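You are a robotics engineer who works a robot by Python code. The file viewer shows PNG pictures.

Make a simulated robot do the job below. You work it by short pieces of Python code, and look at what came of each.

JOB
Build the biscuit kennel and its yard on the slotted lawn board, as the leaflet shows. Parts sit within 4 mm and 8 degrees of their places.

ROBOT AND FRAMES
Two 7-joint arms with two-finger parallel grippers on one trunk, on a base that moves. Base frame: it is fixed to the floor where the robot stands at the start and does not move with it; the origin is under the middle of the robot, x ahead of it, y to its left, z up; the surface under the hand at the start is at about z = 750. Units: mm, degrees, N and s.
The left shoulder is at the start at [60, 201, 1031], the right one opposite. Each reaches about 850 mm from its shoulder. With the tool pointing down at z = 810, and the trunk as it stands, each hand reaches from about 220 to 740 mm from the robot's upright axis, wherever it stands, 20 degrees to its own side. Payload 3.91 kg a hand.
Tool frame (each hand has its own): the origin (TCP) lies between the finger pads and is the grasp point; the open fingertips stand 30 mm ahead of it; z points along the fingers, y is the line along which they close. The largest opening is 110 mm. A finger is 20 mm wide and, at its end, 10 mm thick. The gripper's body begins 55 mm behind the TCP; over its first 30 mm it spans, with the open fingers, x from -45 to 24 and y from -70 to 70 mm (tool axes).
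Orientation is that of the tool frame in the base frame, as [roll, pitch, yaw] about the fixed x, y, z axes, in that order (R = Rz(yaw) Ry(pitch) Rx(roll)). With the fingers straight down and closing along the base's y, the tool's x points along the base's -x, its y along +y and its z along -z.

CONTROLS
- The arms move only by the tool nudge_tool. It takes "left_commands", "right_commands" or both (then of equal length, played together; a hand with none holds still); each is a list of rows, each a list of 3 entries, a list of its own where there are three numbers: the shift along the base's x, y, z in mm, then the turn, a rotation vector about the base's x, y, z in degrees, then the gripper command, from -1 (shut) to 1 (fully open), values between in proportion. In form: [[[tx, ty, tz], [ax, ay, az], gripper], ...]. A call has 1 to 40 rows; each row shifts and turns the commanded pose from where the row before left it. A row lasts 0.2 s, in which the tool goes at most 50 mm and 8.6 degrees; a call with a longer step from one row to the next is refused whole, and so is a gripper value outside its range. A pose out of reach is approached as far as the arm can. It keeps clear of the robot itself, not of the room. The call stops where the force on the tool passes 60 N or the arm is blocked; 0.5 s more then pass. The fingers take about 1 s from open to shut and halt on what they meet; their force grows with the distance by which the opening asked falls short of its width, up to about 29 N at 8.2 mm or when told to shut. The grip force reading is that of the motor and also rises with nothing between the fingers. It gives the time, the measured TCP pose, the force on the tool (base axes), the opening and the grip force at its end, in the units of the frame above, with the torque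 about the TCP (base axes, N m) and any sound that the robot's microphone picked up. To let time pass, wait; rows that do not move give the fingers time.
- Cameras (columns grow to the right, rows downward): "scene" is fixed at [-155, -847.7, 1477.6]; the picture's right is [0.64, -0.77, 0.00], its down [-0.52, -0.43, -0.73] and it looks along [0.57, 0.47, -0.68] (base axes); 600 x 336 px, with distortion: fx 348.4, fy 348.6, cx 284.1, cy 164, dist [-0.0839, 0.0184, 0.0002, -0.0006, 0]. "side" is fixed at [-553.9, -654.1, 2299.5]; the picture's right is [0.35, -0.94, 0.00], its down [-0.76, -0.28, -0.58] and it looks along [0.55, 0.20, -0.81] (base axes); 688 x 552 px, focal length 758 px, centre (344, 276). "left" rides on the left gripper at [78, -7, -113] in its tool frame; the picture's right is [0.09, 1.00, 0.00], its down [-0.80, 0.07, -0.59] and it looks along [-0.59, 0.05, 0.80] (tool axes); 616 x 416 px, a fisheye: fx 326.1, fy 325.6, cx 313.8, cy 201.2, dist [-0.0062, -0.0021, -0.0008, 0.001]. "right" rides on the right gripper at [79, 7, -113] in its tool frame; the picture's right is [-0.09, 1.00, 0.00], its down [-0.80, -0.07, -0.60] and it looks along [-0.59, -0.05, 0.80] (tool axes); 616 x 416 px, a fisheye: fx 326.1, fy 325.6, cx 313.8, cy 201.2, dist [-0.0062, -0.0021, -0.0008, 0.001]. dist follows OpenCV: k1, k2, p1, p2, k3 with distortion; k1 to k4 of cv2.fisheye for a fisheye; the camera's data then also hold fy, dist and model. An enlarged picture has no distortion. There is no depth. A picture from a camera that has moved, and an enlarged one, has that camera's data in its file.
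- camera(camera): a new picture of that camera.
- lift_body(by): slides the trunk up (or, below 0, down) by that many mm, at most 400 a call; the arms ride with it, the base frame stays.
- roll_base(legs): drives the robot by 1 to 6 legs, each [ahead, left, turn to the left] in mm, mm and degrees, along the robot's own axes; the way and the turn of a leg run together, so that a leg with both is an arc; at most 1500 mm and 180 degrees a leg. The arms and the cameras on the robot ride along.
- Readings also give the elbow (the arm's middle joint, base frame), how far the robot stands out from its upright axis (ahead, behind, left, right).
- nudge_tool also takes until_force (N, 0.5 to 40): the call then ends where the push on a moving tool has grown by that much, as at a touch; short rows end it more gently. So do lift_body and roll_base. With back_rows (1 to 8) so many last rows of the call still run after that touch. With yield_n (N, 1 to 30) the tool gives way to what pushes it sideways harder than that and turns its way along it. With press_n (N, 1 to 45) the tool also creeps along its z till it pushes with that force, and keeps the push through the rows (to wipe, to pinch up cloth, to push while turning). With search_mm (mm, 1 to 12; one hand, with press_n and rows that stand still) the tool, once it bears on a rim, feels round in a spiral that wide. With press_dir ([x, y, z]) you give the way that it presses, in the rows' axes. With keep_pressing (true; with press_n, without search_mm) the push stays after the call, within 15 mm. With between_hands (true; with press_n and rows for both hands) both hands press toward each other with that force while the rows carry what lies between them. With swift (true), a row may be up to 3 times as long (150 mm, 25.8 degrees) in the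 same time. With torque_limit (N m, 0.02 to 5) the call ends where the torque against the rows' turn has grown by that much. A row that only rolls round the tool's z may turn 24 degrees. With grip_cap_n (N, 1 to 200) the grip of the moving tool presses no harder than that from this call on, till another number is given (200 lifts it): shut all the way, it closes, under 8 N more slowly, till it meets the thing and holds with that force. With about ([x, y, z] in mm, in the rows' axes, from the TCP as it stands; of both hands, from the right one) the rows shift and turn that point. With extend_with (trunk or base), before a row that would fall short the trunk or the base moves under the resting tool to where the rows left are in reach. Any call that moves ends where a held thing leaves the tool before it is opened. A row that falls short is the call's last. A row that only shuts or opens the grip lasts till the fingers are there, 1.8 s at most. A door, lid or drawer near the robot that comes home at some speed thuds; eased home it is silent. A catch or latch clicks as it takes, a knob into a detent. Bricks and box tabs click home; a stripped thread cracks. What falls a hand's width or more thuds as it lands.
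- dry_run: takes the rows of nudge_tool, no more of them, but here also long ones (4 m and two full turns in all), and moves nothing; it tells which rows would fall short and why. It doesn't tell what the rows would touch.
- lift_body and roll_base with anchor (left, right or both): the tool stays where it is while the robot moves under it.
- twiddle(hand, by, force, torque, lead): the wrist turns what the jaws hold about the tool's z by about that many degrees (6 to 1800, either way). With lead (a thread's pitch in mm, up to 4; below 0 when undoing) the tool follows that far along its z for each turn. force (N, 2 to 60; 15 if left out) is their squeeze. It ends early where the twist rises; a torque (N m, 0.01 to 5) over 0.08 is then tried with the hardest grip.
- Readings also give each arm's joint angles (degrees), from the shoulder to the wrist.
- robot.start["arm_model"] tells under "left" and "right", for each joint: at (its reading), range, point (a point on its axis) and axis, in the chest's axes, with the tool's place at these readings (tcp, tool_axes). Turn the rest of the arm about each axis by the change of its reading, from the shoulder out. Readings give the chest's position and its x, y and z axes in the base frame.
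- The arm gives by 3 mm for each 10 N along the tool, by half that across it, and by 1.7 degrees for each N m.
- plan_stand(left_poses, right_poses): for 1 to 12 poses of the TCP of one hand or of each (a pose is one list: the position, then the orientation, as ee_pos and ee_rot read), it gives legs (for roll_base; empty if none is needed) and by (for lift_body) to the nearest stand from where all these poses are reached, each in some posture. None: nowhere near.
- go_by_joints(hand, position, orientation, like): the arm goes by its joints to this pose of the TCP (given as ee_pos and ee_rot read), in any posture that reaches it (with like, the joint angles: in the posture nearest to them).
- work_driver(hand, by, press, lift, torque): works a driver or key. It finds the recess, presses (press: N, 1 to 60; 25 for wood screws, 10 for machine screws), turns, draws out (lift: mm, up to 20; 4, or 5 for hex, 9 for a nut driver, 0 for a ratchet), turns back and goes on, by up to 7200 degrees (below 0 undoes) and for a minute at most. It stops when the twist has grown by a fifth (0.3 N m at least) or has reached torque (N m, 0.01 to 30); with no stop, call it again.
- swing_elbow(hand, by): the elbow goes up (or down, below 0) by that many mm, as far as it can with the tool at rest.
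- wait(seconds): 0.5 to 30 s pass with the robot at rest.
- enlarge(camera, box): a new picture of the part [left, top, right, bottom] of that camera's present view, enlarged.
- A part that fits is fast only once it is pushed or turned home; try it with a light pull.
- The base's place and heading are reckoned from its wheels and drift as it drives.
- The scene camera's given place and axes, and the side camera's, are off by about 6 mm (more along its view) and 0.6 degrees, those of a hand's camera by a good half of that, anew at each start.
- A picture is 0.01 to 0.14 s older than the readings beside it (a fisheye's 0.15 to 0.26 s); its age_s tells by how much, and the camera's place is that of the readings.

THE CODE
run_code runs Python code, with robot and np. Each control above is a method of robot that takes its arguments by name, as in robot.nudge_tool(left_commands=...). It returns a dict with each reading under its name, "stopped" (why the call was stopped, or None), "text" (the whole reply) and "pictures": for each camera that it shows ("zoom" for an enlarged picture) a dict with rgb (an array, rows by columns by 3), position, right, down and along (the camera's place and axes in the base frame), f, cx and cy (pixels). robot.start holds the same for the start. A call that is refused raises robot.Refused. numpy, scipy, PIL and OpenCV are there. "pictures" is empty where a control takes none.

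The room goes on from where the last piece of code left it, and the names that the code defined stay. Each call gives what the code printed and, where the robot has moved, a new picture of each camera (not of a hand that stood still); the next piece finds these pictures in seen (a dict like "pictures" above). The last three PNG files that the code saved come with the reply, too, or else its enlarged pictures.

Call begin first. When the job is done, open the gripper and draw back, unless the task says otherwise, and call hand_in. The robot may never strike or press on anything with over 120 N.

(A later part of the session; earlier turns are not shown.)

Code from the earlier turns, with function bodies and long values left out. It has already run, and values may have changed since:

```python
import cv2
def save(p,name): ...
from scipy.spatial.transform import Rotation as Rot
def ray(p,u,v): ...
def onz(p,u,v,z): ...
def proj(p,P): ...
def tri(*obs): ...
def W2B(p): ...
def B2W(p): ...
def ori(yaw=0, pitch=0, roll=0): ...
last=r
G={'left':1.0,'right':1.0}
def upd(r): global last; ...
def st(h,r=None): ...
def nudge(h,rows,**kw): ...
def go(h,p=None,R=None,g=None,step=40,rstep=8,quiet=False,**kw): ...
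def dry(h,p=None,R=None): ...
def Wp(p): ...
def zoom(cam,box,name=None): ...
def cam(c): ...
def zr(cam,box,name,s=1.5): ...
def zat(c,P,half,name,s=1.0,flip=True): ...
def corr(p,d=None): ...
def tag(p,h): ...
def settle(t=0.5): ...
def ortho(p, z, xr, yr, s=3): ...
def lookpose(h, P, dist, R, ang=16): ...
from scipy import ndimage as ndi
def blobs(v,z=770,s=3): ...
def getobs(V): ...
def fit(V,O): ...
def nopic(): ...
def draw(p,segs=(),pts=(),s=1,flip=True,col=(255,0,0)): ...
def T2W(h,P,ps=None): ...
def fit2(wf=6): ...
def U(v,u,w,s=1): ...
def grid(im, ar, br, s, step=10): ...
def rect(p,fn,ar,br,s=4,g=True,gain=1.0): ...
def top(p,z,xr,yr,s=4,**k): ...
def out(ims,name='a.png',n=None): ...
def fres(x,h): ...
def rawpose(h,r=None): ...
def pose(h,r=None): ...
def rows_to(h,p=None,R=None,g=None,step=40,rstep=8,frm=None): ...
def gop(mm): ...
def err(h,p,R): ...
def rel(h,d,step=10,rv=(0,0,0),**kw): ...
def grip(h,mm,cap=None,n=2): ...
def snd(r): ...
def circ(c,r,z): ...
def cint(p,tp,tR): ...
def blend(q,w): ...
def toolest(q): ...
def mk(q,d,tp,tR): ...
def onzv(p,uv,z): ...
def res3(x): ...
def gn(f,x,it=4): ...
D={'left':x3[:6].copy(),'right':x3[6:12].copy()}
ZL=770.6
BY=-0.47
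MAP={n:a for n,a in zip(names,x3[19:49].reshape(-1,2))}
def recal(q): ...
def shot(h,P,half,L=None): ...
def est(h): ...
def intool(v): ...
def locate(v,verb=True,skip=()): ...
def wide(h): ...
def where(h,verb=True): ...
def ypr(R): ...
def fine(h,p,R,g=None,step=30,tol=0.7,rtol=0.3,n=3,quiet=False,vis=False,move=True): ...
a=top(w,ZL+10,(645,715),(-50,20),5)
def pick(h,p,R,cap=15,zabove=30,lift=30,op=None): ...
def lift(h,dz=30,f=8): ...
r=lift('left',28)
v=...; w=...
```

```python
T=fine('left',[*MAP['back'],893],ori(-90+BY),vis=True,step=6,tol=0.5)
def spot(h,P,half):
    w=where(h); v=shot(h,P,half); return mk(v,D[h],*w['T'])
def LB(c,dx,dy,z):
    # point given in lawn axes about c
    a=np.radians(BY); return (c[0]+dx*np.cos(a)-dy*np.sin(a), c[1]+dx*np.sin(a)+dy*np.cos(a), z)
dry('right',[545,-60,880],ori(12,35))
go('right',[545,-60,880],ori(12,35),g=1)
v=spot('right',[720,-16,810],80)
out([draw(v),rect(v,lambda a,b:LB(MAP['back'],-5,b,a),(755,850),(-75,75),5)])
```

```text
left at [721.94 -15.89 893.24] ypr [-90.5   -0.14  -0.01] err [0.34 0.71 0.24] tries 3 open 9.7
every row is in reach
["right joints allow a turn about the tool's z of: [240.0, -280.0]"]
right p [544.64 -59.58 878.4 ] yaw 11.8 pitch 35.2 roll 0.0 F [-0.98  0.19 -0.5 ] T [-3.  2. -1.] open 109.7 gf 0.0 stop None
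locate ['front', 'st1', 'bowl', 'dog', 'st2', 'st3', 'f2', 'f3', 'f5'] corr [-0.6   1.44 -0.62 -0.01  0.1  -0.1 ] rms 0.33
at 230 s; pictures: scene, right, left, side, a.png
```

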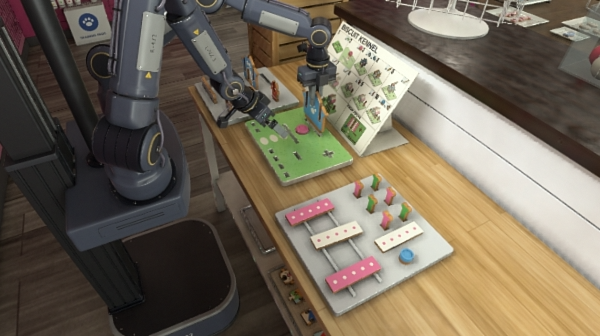

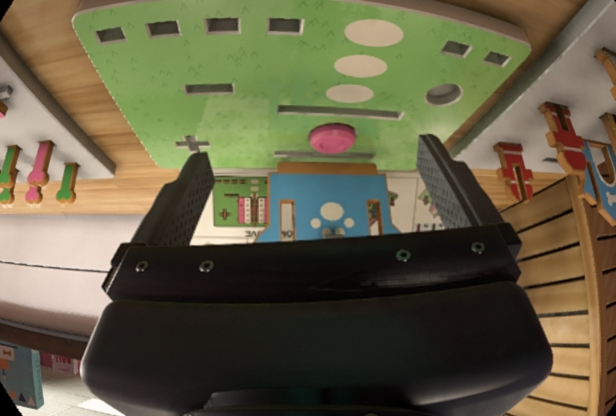

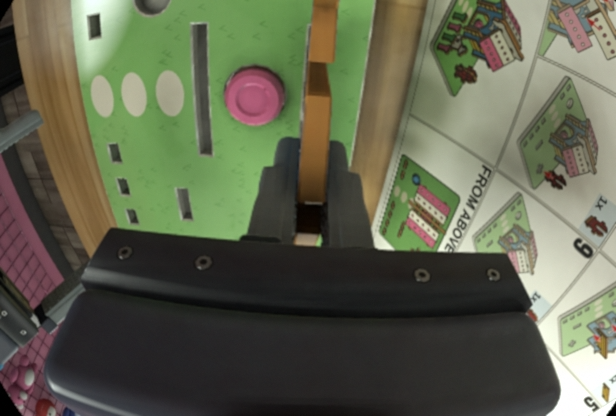

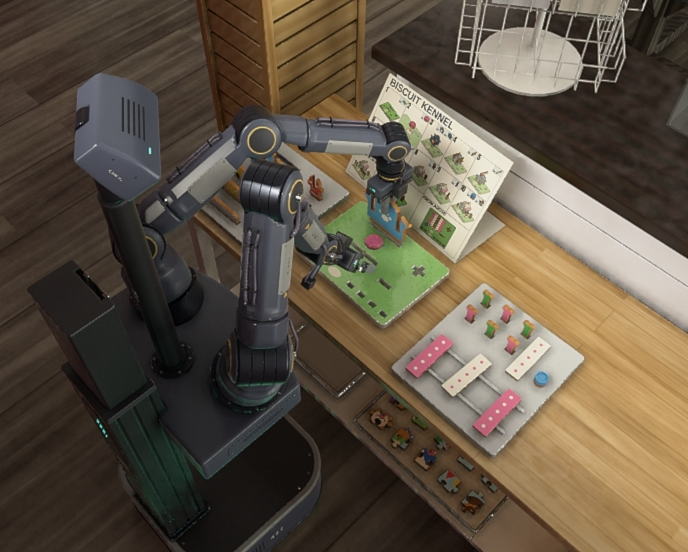

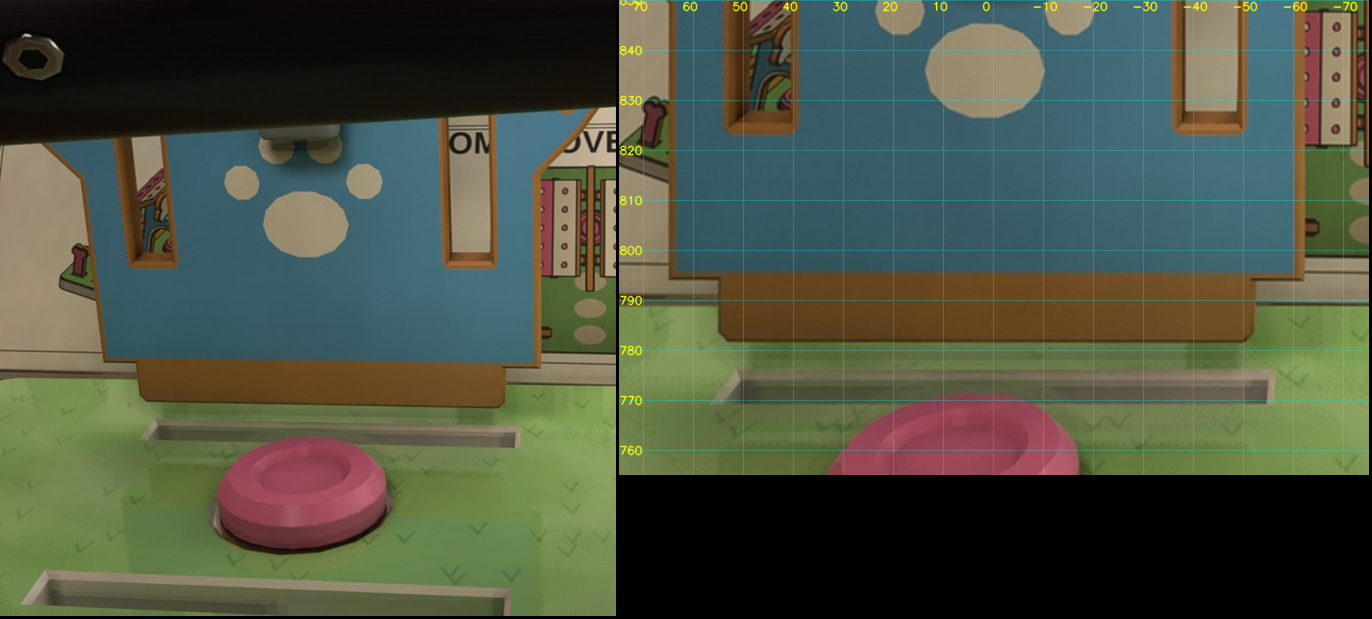

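```python
def insert(h,p,R,zseat,f=3.5,over=2,look=True):
    T=fine(h,p,R,vis=True,step=5,tol=0.5,n=3)
    r=rel(h,[0,0,zseat-over-T[0][2]],step=2,until_force=f); snd(r)
    T=where(h,False)['T']; print('now',T[0],ypr(T[1]),'above seat %.1f'%(T[0][2]-zseat),'mean F',B2W(last[h+'_mean force'])); return T
T=insert('left',[MAP['back'][0],MAP['back'][1]-0.5,885],ori(-90+BY),869.6)
v=shot('right',[720,-16,810],80)
out([draw(v)])
```

```text
left at [721.41 -17.22 885.47] ypr [-90.47  -0.12  -0.15] err [-0.2  -0.12  0.47] tries 2 open 9.7
STOPPED: stopped in row 9 (left hand): the force on the tool changed by as much as was asked; the commanded pose now lies on the row's line, as far along as the tool got
now [721.58 -16.11 870.51] [-90.38  -0.04  -0.21] above seat 0.9 mean F [ 0.04 -0.54 -0.08]
at 237 s; pictures: scene, left, side, a.png
```

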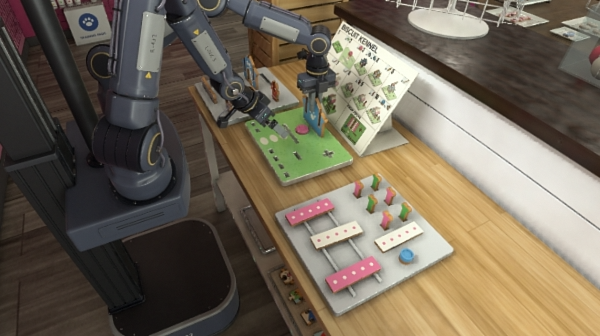

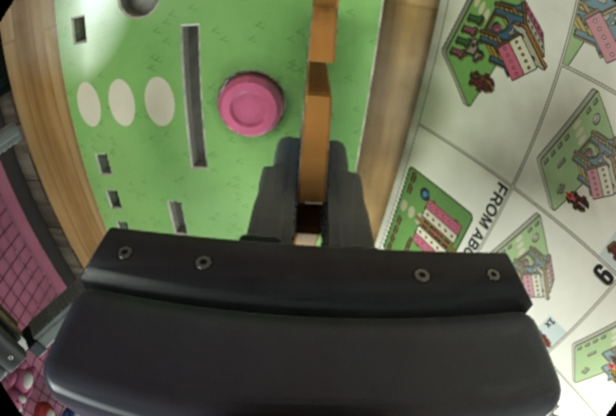

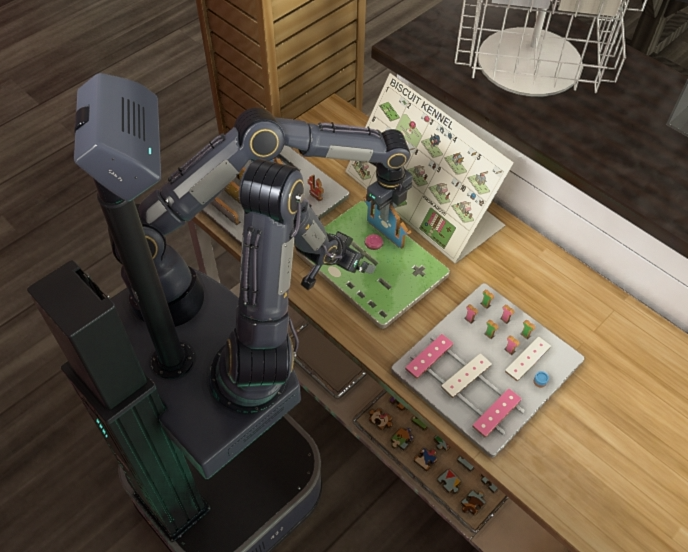

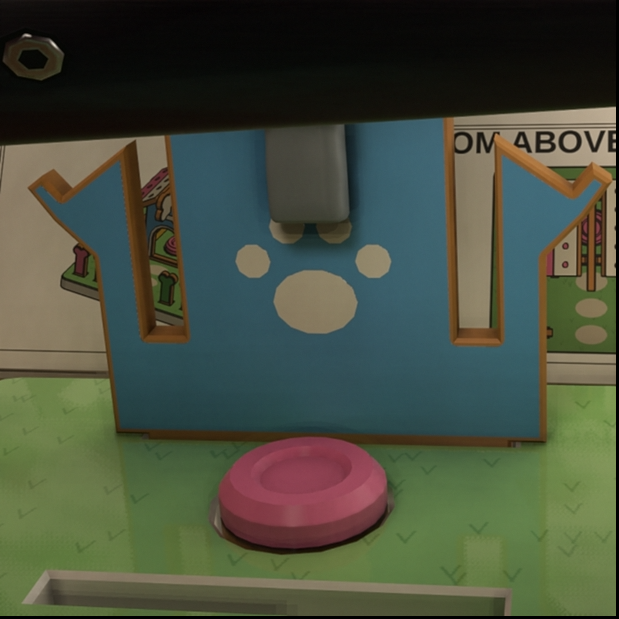

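```python
grip('left',32,n=4); r=rel('left',[0,0,55],step=8,until_force=4)
go('right',[475,-75,880],ori(14,35),quiet=True)
go('left',[700,0,985],quiet=True)
go('left',[641,357.5,985],ori(-88.4),quiet=True)
T=fine('left',[641.2,357.5,935],ori(-88.4),gop(44),n=1)
v=shot('left',[641.2,357.5,870],80)
out([top(v,882,(620,665),(325,395),8,gain=1.2)])
```

```text
left at [642.4  358.69 935.38] ypr [-88.46  -0.01   0.11] err [1.2  1.19 0.38] tries 1 open 43.8
at 249 s; pictures: scene, right, left, side, a.png
```

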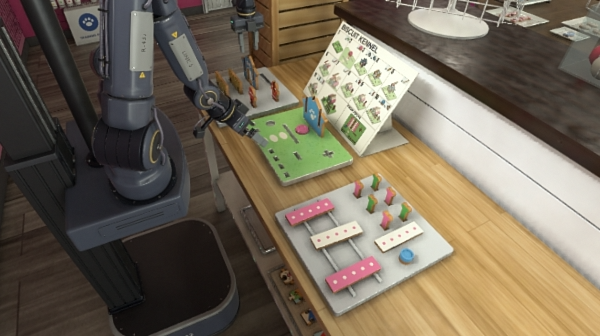

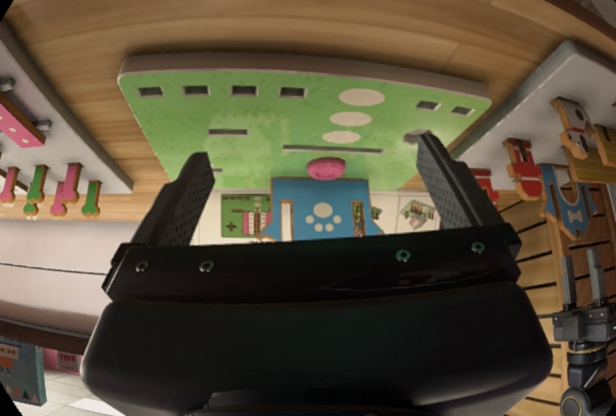

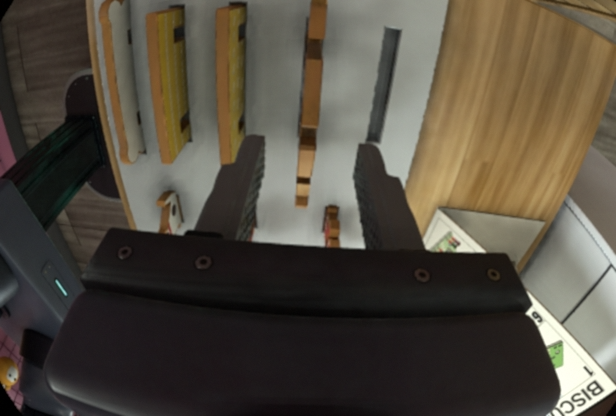

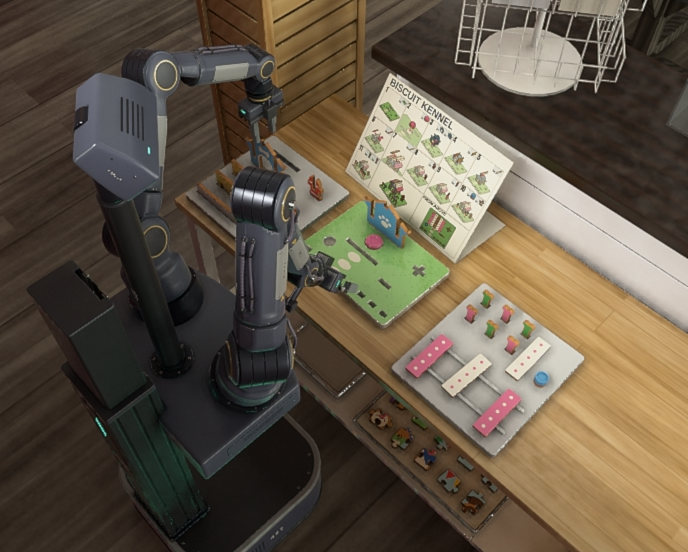

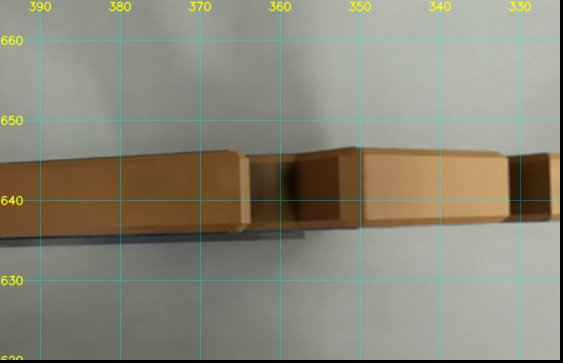

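```python
Tg=pick('left',[641.3,357.4,866],ori(-88.4))
r=lift('left',28)
if not r['stopped']:
    go('left',[641,357,990],step=25,quiet=True)
    go('left',[MAP['front'][0],MAP['front'][1],990],ori(-90+BY),step=30,quiet=True)
    T=fine('left',[*MAP['front'],891],ori(-90+BY),vis=True,step=20,tol=0.5)
    v=spot('right',[635,-16,800],90)
    out([rect(v,lambda a,b:LB(MAP['front'],-5,b,a),(755,850),(-75,75),5)])
```

```text
left at [641.89 357.94 866.48] ypr [-88.5    0.16  -0.11] err [0.59 0.54 0.48] tries 1 open 43.8
left p [640.75 357.69 866.7 ] yaw -88.5 pitch 0.2 roll 0.1 F [ 0.3  -1.08 -0.6 ] T [ 6.  3. -2.] open 9.8 gf 16.9 stop None
gripped at [641.67 358.01 866.12] [-88.51   0.2    0.13] mean F [-0.6  -0.08  0.54]
left p [641.87 357.9  893.  ] yaw -88.5 pitch 0.3 roll 0.1 F [-0.09 -0.04 -0.9 ] T [3. 3. 1.] open 9.8 gf 15.8 stop None
mean F [-0.09  0.07 -0.71]
left at [637.29 -15.73 890.45] ypr [-90.35   0.1    0.15] err [-0.29  0.01 -0.55] tries 3 open 9.8
locate ['st3', 'f3', 'f4', 'f5', 'f6'] corr [-1.11  0.27 -1.73  0.06  0.03 -0.16] rms 0.14
at 270 s; pictures: scene, left, side, a.png
```

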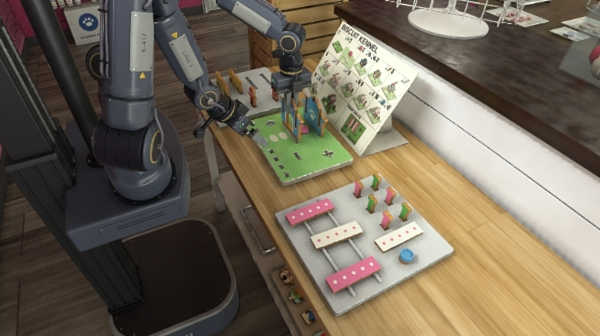

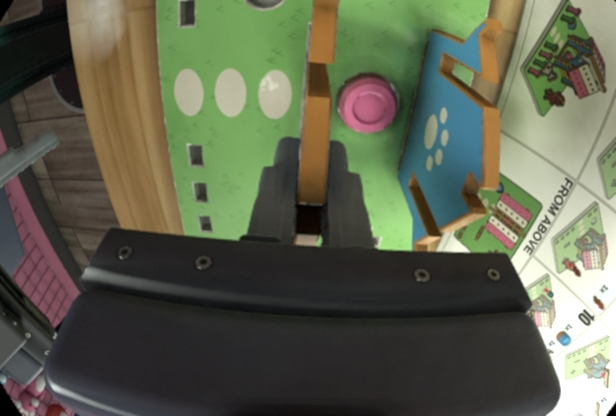

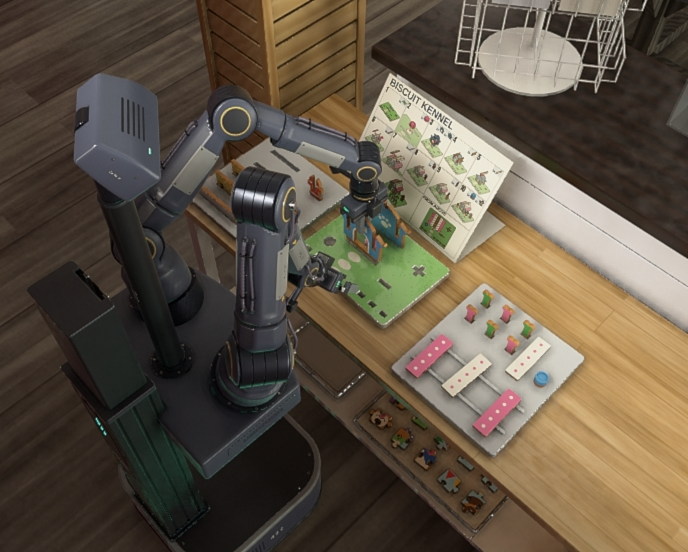

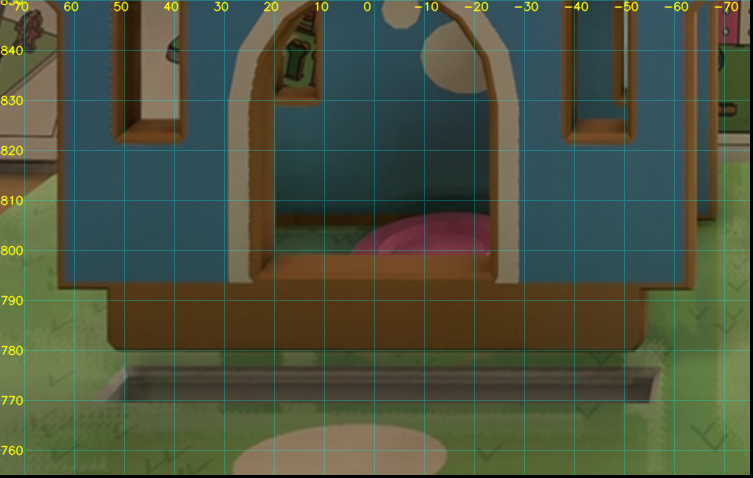

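```python
T=insert('left',[MAP['front'][0],MAP['front'][1]-0.3,884],ori(-90+BY),869.6)
if T[0][2]<871.5:
    grip('left',32,n=4); r=rel('left',[0,0,55],step=8,until_force=4)
    go('left',[640,0,960],quiet=True)
v=shot('right',[635,-16,810],90)
out([draw(v)])
```

```text
left at [637.65 -16.53 884.22] ypr [-90.36   0.07   0.02] err [ 0.07 -0.49  0.22] tries 3 open 9.8
STOPPED: stopped in row 9 (left hand): the force on the tool changed by as much as was asked; the commanded pose now lies on the row's line, as far along as the tool got
now [638.28 -16.86 869.79] [-90.31   0.01  -0.16] above seat 0.2 mean F [-0.51  0.7  -0.31]
at 282 s; pictures: scene, left, side, a.png
```

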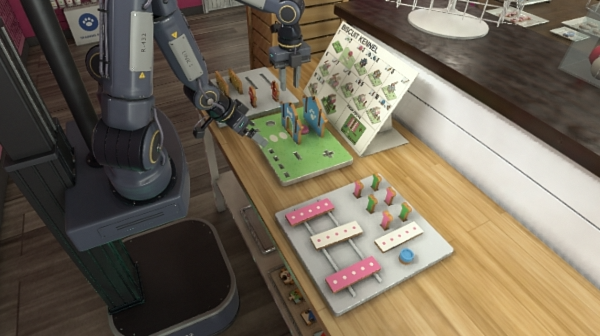

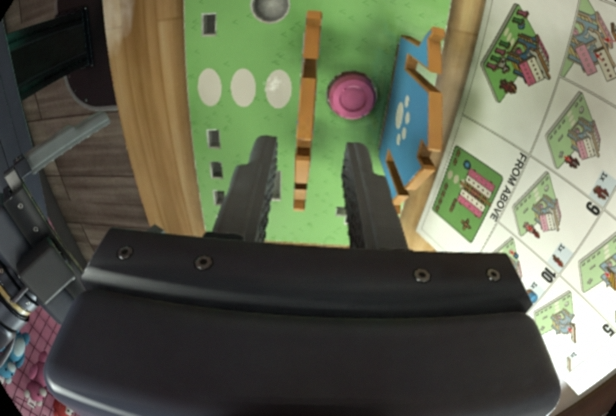

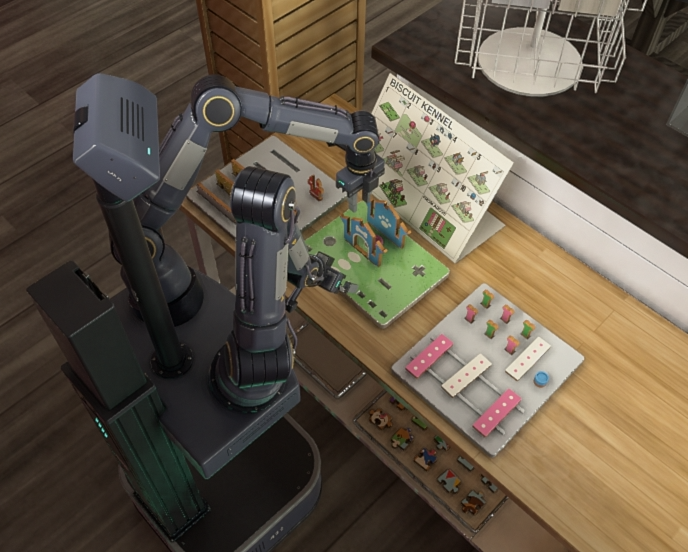

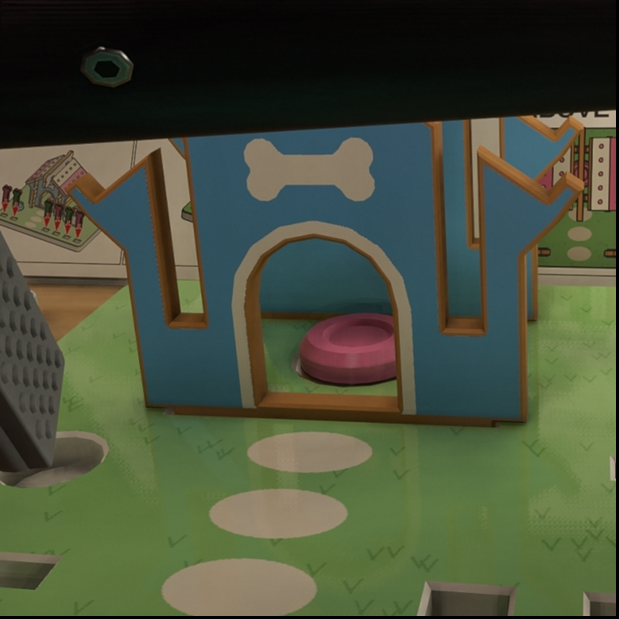

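```python
go('left',[680,-40,975],ori(-90),g=1,quiet=True)
v=spot('left',[680,-16,870],125)
KC=(MAP['back']+MAP['front'])/2; print(KC)
a=rect(v,lambda a,b:LB(KC,a,b,ZL+116),(-55,55),(-25,25),6,gain=1.2)
b=rect(v,lambda a,b:LB(KC,a,b,ZL+90),(-55,55),(-62,62),6,gain=1.2)
go('left',[575.6,356.3,960],ori(-88.4),g=gop(44),quiet=True)
T=fine('left',[575.6,356.3,900],ori(-88.4),n=1)
v=shot('left',[575.6,356.3,818],110)
c=top(v,818,(505,600),(280,430),6,gain=1.2)
out([a,b,c],n=2)
```

```text
locate ['cross', 'bed', 'st2', 'st3', 'f3'] corr [-0.11  0.26 -0.26 -0.02 -0.02  0.07] rms 0.10
[679.6  -16.17]
left at [575.79 356.2  898.86] ypr [-88.34   0.07  -0.29] err [ 0.19 -0.1  -1.14] tries 1 open 44.1
at 290 s; pictures: scene, left, side, a.png
```

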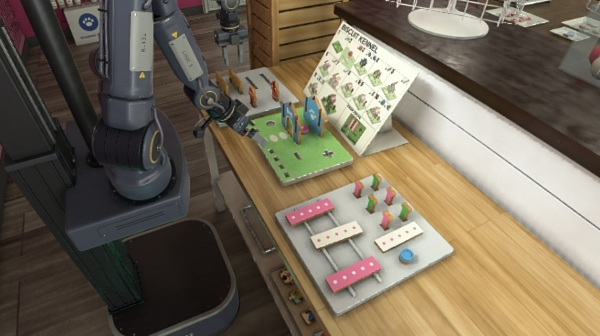

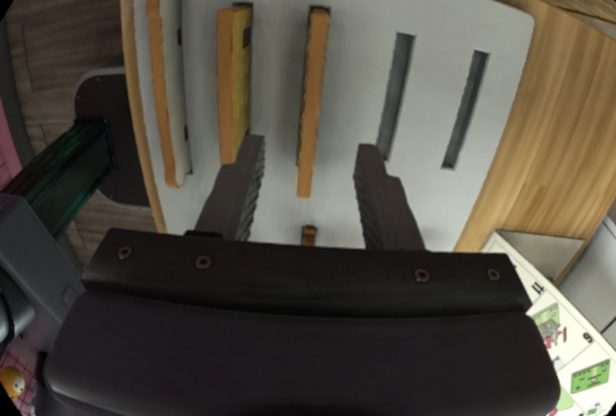

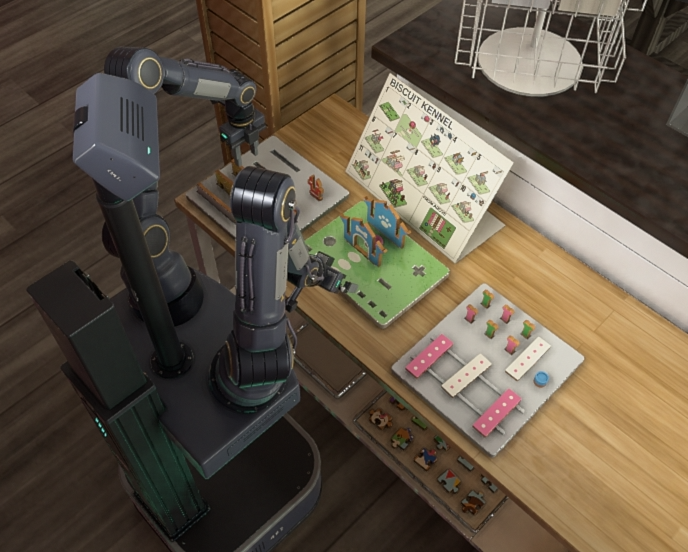

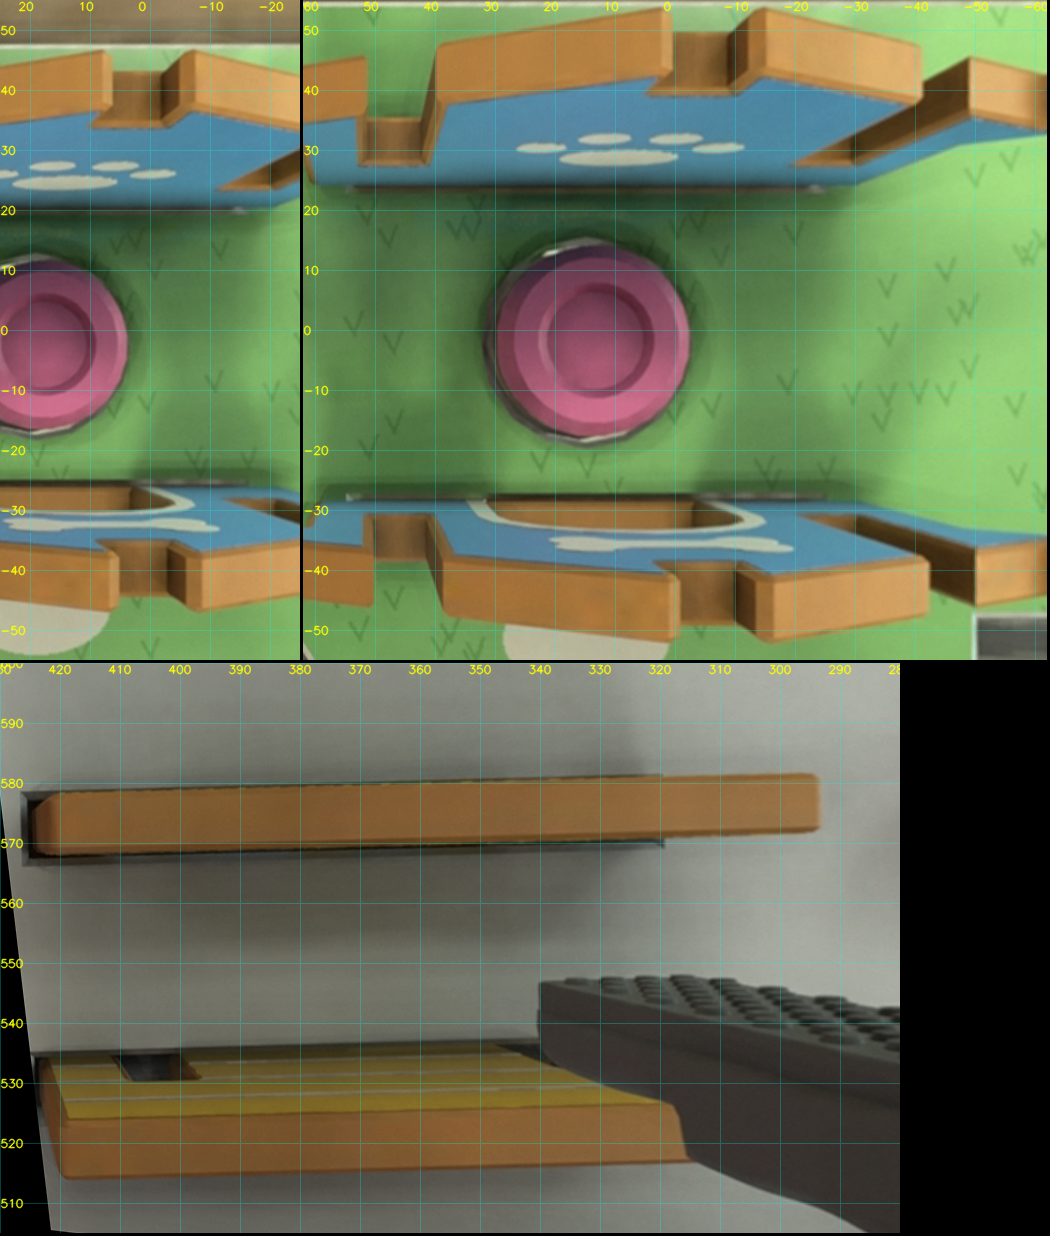

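```python
Tg=pick('left',[575.3,356.8,826],ori(-88.4))
r=lift('left',25)
if not r['stopped']:
    go('left',[575,357,930],step=25,quiet=True)
    go('left',[640,250,985],ori(-45),step=30,quiet=True)
    P=LB(KC,0,-45.4,985)
    go('left',P,ori(BY),step=30,quiet=True)
    T=fine('left',LB(KC,0,-45.4,955),ori(BY),vis=True,step=20,tol=0.6,n=2)
    go('right',[660,-250,900],ori(90,35),quiet=True) if False else None
    v=spot('left',LB(KC,-42,-45,870),70)
    out([draw(v)])
```

```text
left at [574.97 357.45 826.64] ypr [-88.31  -0.08   0.2 ] err [-0.33  0.65  0.64] tries 1 open 44.1
left p [574.95 356.41 826.1 ] yaw -88.4 pitch 0.3 roll -0.2 F [-0.23 -1.12  0.  ] T [-2. -2.  1.] open 9.4 gf 16.2 stop None
gripped at [575.36 356.97 826.03] [-88.42   0.24  -0.21] mean F [ 0.4  -0.29 -0.33]
left p [574.69 357.17 850.8 ] yaw -88.4 pitch 0.3 roll -0.2 F [ 0.09  0.49 -0.2 ] T [-1.  0. -3.] open 9.4 gf 15.9 stop None
mean F [ 0.1   0.   -1.03]
left at [679.66 -61.71 955.1 ] ypr [-0.72  0.37 -0.01] err [ 0.44 -0.14  0.1 ] tries 2 open 9.4
locate ['cross', 'st1', 'bowl', 'dog'] corr [ 0.34 -0.77 -0.1  -0.   -0.01 -0.04] rms 0.05
at 310 s; pictures: scene, left, side, a.png
```

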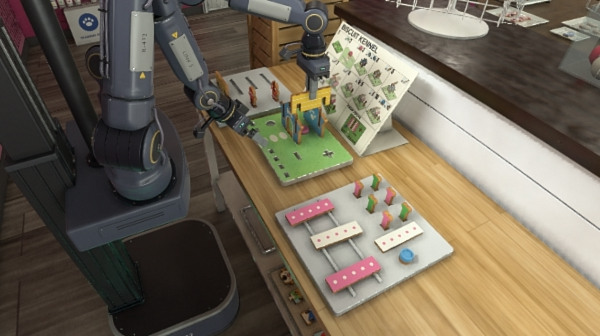

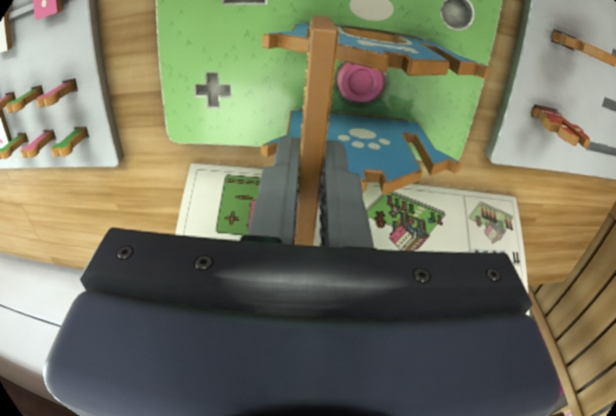

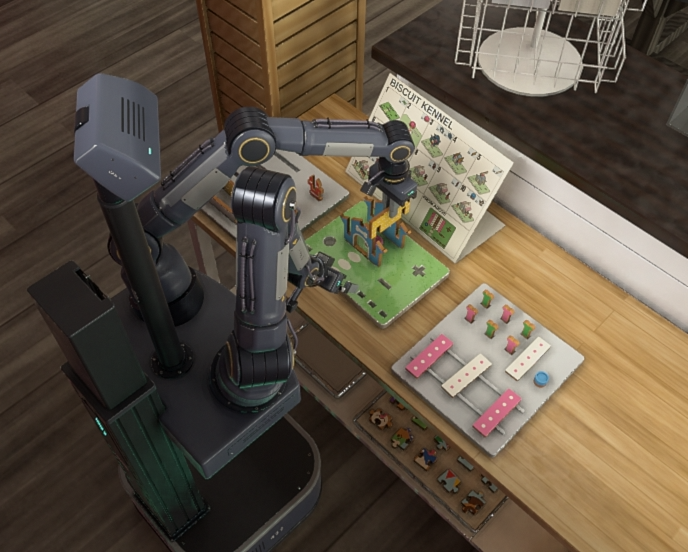

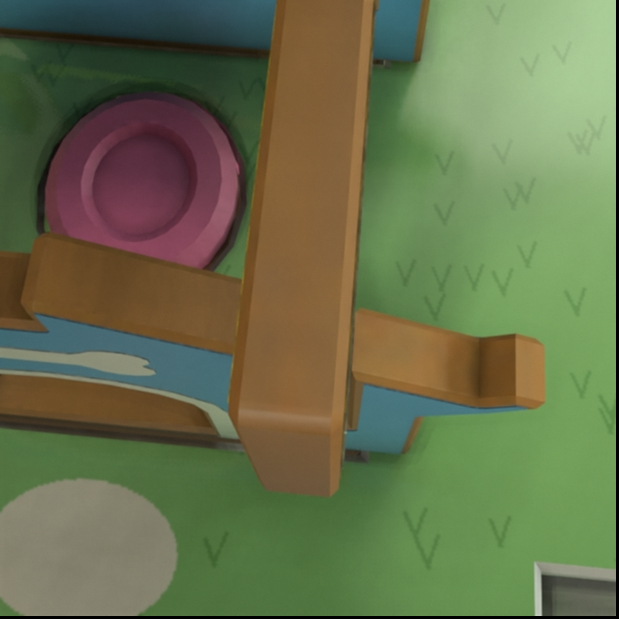

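```python
go('right',[480,-230,930],ori(45,30),quiet=True)
dry('right',[672,-235,885],ori(85,35))
go('right',[672,-235,885],ori(85,35))
T=fine('left',LB(KC,0,-45.4,912),ori(BY),vis=True,step=10,tol=0.6,n=2)
v=spot('right',LB(KC,0,-50,830),100)
out([draw(v),rect(v,lambda a,b:LB(KC,b,-50.4,a),(770,890),(-75,75),5)])
```

```text
every row is in reach
["right joints allow a turn about the tool's z of: [300.0, -110.0]"]
right p [ 669.   -233.57  885.9 ] yaw 85.3 pitch 34.9 roll 0.0 F [ 0.84 -0.59  1.  ] T [-2.  1.  1.] open 109.7 gf 0.1 stop None
left at [679.24 -60.92 911.38] ypr [-0.23 -0.14 -0.18] err [ 0.01  0.65 -0.62] tries 2 open 9.4
locate ['cross', 'f3', 'f4', 'f5', 'f6'] corr [ 0.39 -0.52 -0.8  -0.16 -0.03  0.01] rms 0.09
at 320 s; pictures: scene, right, left, side, a.png
```

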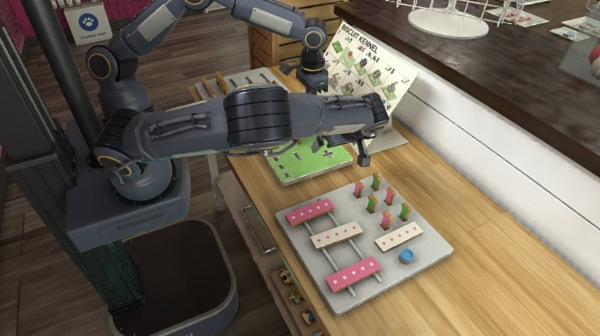

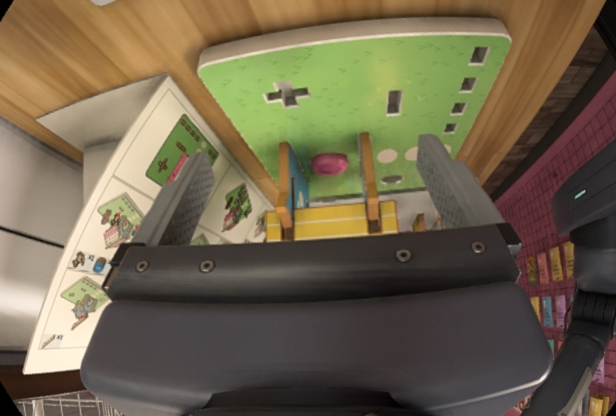

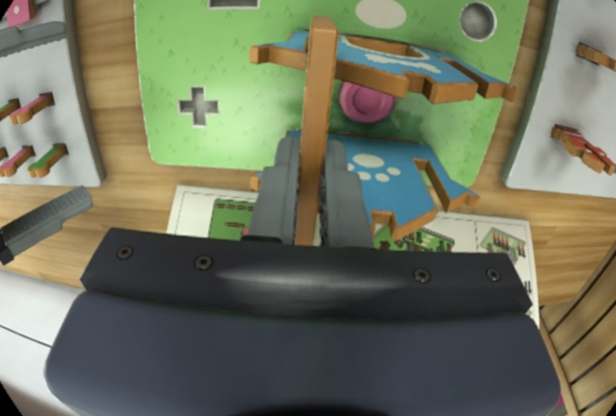

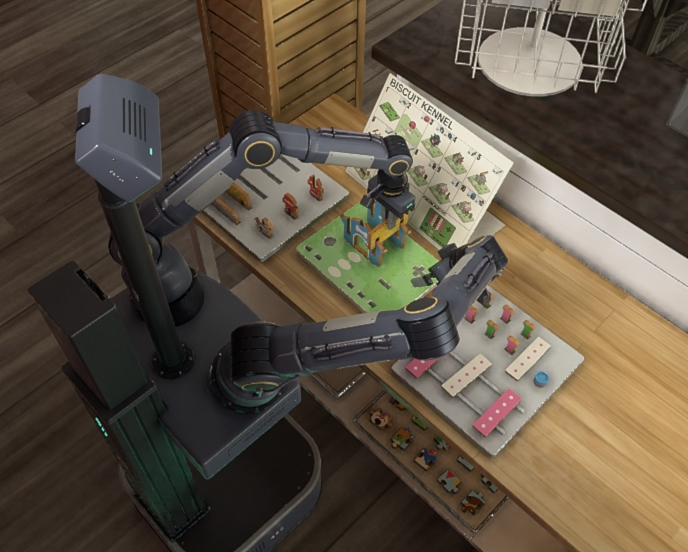

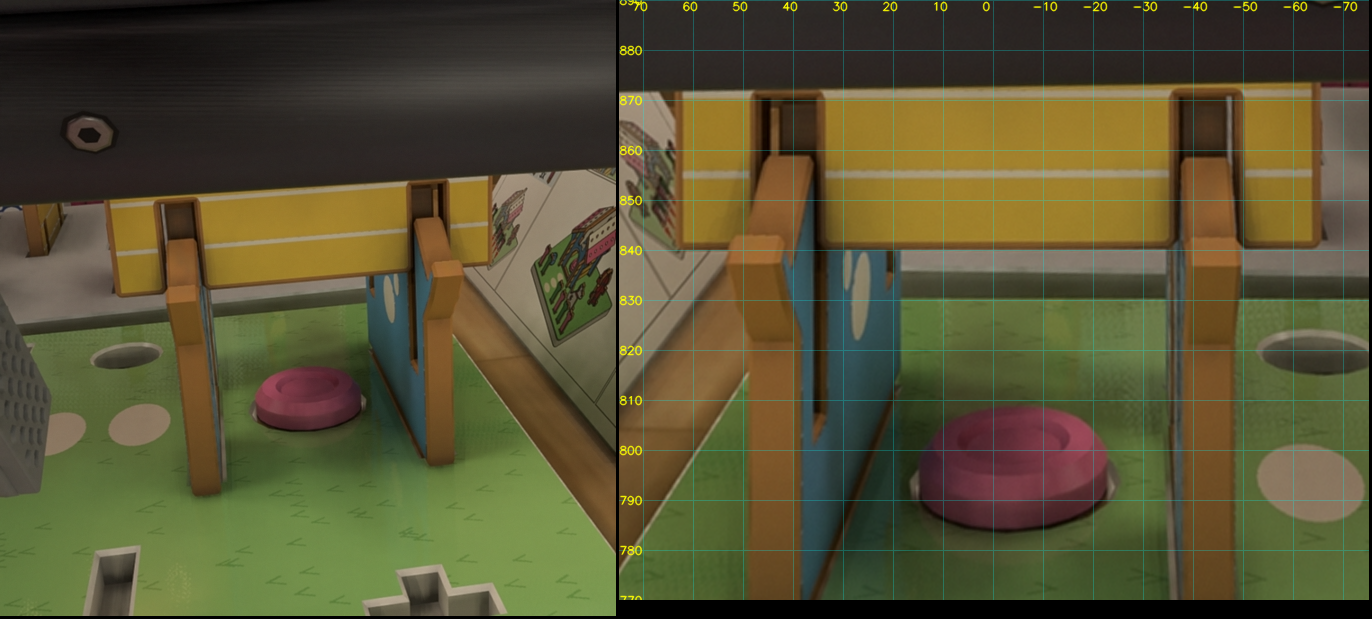

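```python
def slide(h,xy,R,zs,f=3.0):
    for z in zs:
        T=where(h,False)['T']
        e=np.array([xy[0],xy[1],T[0][2]])-T[0]; er=Rot.from_matrix(R@T[1].T).as_rotvec(degrees=True)
        if np.abs(e).max()>0.5 or np.abs(er).max()>0.3: nudge(h,[[W2B(e*0.8).tolist(),W2B(er*0.8).tolist(),G[h]]])
        r=rel(h,[0,0,z-T[0][2]],step=2.5,until_force=f); snd(r)
        T=where(h,False)['T']; print('z',z,'now',T[0],'dxy',T[0][:2]-np.array(xy[:2]),ypr(T[1]),'F',B2W(last[h+'_mean force']))
        if r['stopped']: break
    return T
T=slide('left',LB(KC,0,-45.4,0),ori(BY),[895,872,852,840])
v=spot('right',LB(KC,0,-50,820),100)
out([draw(v)])
```

```text
z 895 now [679.88 -60.41 897.34] dxy [0.66 1.16] [-0.7  -0.15 -0.1 ] F [ 0.11 -0.54 -0.62]
locate: too few 0
z 872 now [678.81 -61.25 871.33] dxy [-0.41  0.32] [-0.71  0.04  0.42] F [-0.11  0.13 -0.48]
locate: too few 0
locate: too few 0
z 852 now [679.19 -62.41 850.31] dxy [-0.04 -0.84] [-0.16 -0.31 -0.05] F [ 0.06  0.01 -1.17]
locate: too few 0
STOPPED: stopped in row 5 (left hand): the force on the tool changed by as much as was asked; the commanded pose now lies on the row's line, as far along as the tool got
locate: too few 0
z 840 now [678.89 -61.86 843.11] dxy [-0.33 -0.29] [-0.21  0.2  -0.08] F [0.08 0.15 0.03]
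locate: too few 0
at 335 s; pictures: scene, left, side, a.png
```

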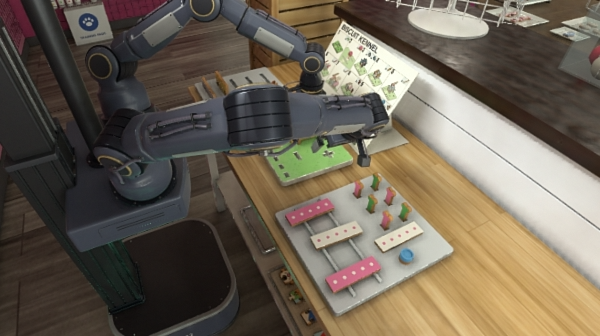

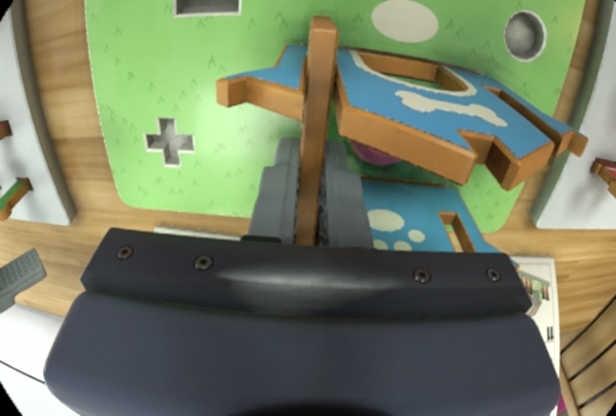

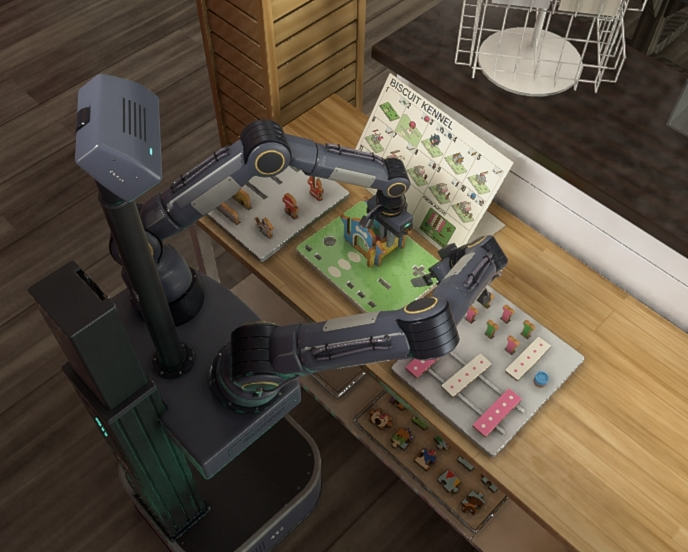

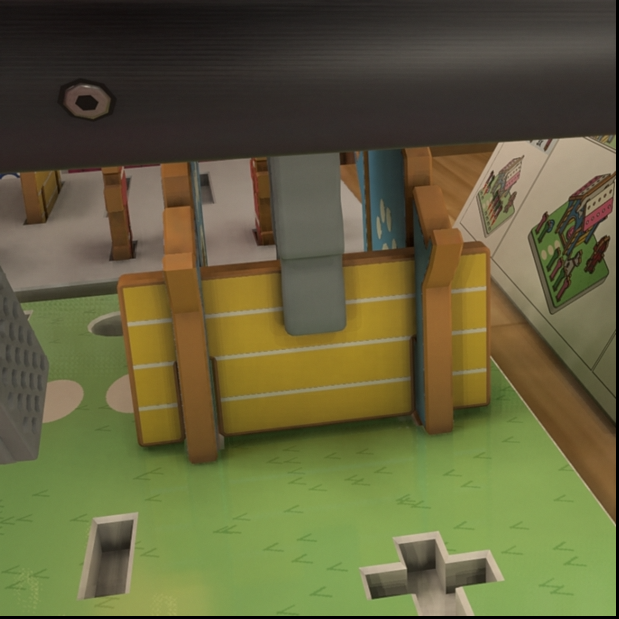

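```python
def blobs(v,z=770,s=3):
    xr,yr=(490,770),(-240,160)
    im=ortho(v,z,xr,yr,s).astype(float)
    im=cv2.GaussianBlur(im,(0,0),1)
    g=(im[...,1]-im[...,0])/(im.sum(2)+30)
    gm=(g>0.03)&(im[...,1]>im[...,2]*1.15)
    thr=0.5*np.median(g[gm]) if gm.sum()>100 else 0.05
    lab,n=ndi.label(ndi.binary_opening(g<thr,iterations=2))
    o=[]
    for i,sl in enumerate(ndi.find_objects(lab)):
        m=lab[sl]==i+1; a=m.sum()/s/s
        if 100<a<3000 and im[sl][m].sum(1).min()>5:
            m=ndi.binary_fill_holes(m)
            ii,jj=np.nonzero(m); o.append([xr[1]-(ii.mean()+sl[0].start+.5)/s,yr[1]-(jj.mean()+sl[1].start+.5)/s,m.sum()/s/s,(np.ptp(ii)+1)/s,(np.ptp(jj)+1)/s])
    return np.array(o)
grip('left',28,n=4); r=rel('left',[0,0,85],step=8,until_force=4)
go('left',[670,-50,985],quiet=True); w=where('left')
go('left',[600,250,985],ori(-45),quiet=True)
go('left',[520.5,355.3,930],ori(-88.4),g=gop(44),quiet=True)
T=fine('left',[520.5,355.3,900],ori(-88.4),n=1)
v=shot('left',[520.5,355.3,818],110)
c=top(v,818,(500,540),(280,430),6,gain=1.2)
out([c])
```

```text
locate ['cross', 'st1', 'bowl', 'dog'] corr [ 0.44  0.33  0.11  0.03  0.   -0.16] rms 0.07
left at [520.73 356.18 900.72] ypr [-88.66  -0.28  -0.26] err [0.23 0.88 0.72] tries 1 open 44.4
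at 348 s; pictures: scene, left, side, a.png
```

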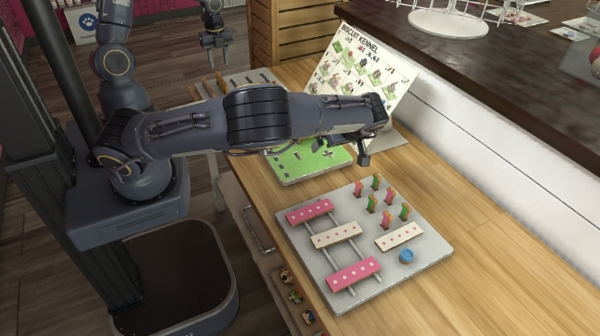

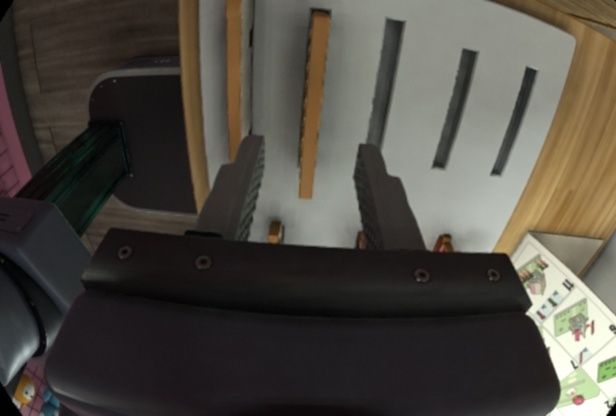

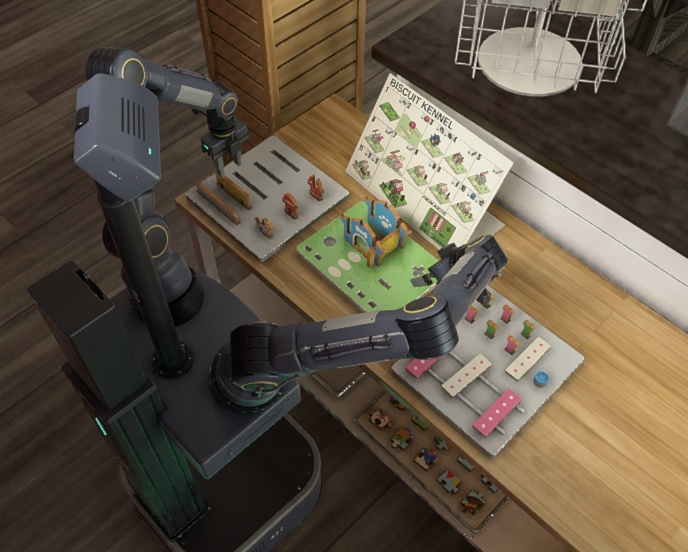

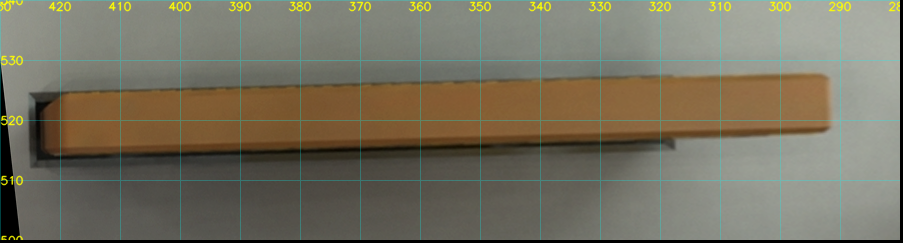

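```python
Tg=pick('left',[521.0,355.3,826],ori(-88.4))
r=lift('left',25)
if not r['stopped']:
    go('left',[521,355,930],step=25,quiet=True)
    go('left',[620,250,985],ori(-45),step=30,quiet=True)
    go('left',LB(KC,0,44.6,985),ori(BY),step=30,quiet=True)
    T=fine('left',LB(KC,0,44.6,945),ori(BY),vis=True,step=20,tol=0.6,n=2)
    go('right',[672,-215,905],ori(88,42),quiet=True)
    v=spot('right',LB(KC,0,40,860),70)
    v2=spot('left',LB(KC,-42,45,870),70)
    out([draw(v2),rect(v,lambda a,b:LB(KC,b,39.6,a),(820,920),(-70,70),4.5)])
```

```text
left at [521.4  354.92 826.51] ypr [-88.75   0.28   0.  ] err [ 0.4  -0.38  0.51] tries 2 open 44.4
left p [521.58 354.75 826.8 ] yaw -88.9 pitch 0.2 roll -0.3 F [-0.54 -0.26 -0.1 ] T [ 3. -4.  0.] open 9.3 gf 16.4 stop None
gripped at [522.18 354.83 826.68] [-88.82   0.19  -0.32] mean F [ 0.25 -0.19  0.06]
left p [520.92 356.32 852.1 ] yaw -88.9 pitch 0.2 roll -0.3 F [-0.66  0.68 -0.3 ] T [-2.  1.  5.] open 9.3 gf 16.4 stop None
mean F [-0.38 -0.13 -0.76]
left at [679.6   28.63 944.83] ypr [-0.53  0.25  0.02] err [-0.36  0.2  -0.17] tries 2 open 9.3
locate ['cross', 'f3', 'f6'] corr [ 0.3   0.07 -0.16 -0.1  -0.05 -0.08] rms 0.07
locate ['cross', 'st1', 'bowl', 'dog'] corr [ 0.41  0.44  0.18 -0.01 -0.01  0.02] rms 0.03
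at 370 s; pictures: scene, right, left, side, a.png
```

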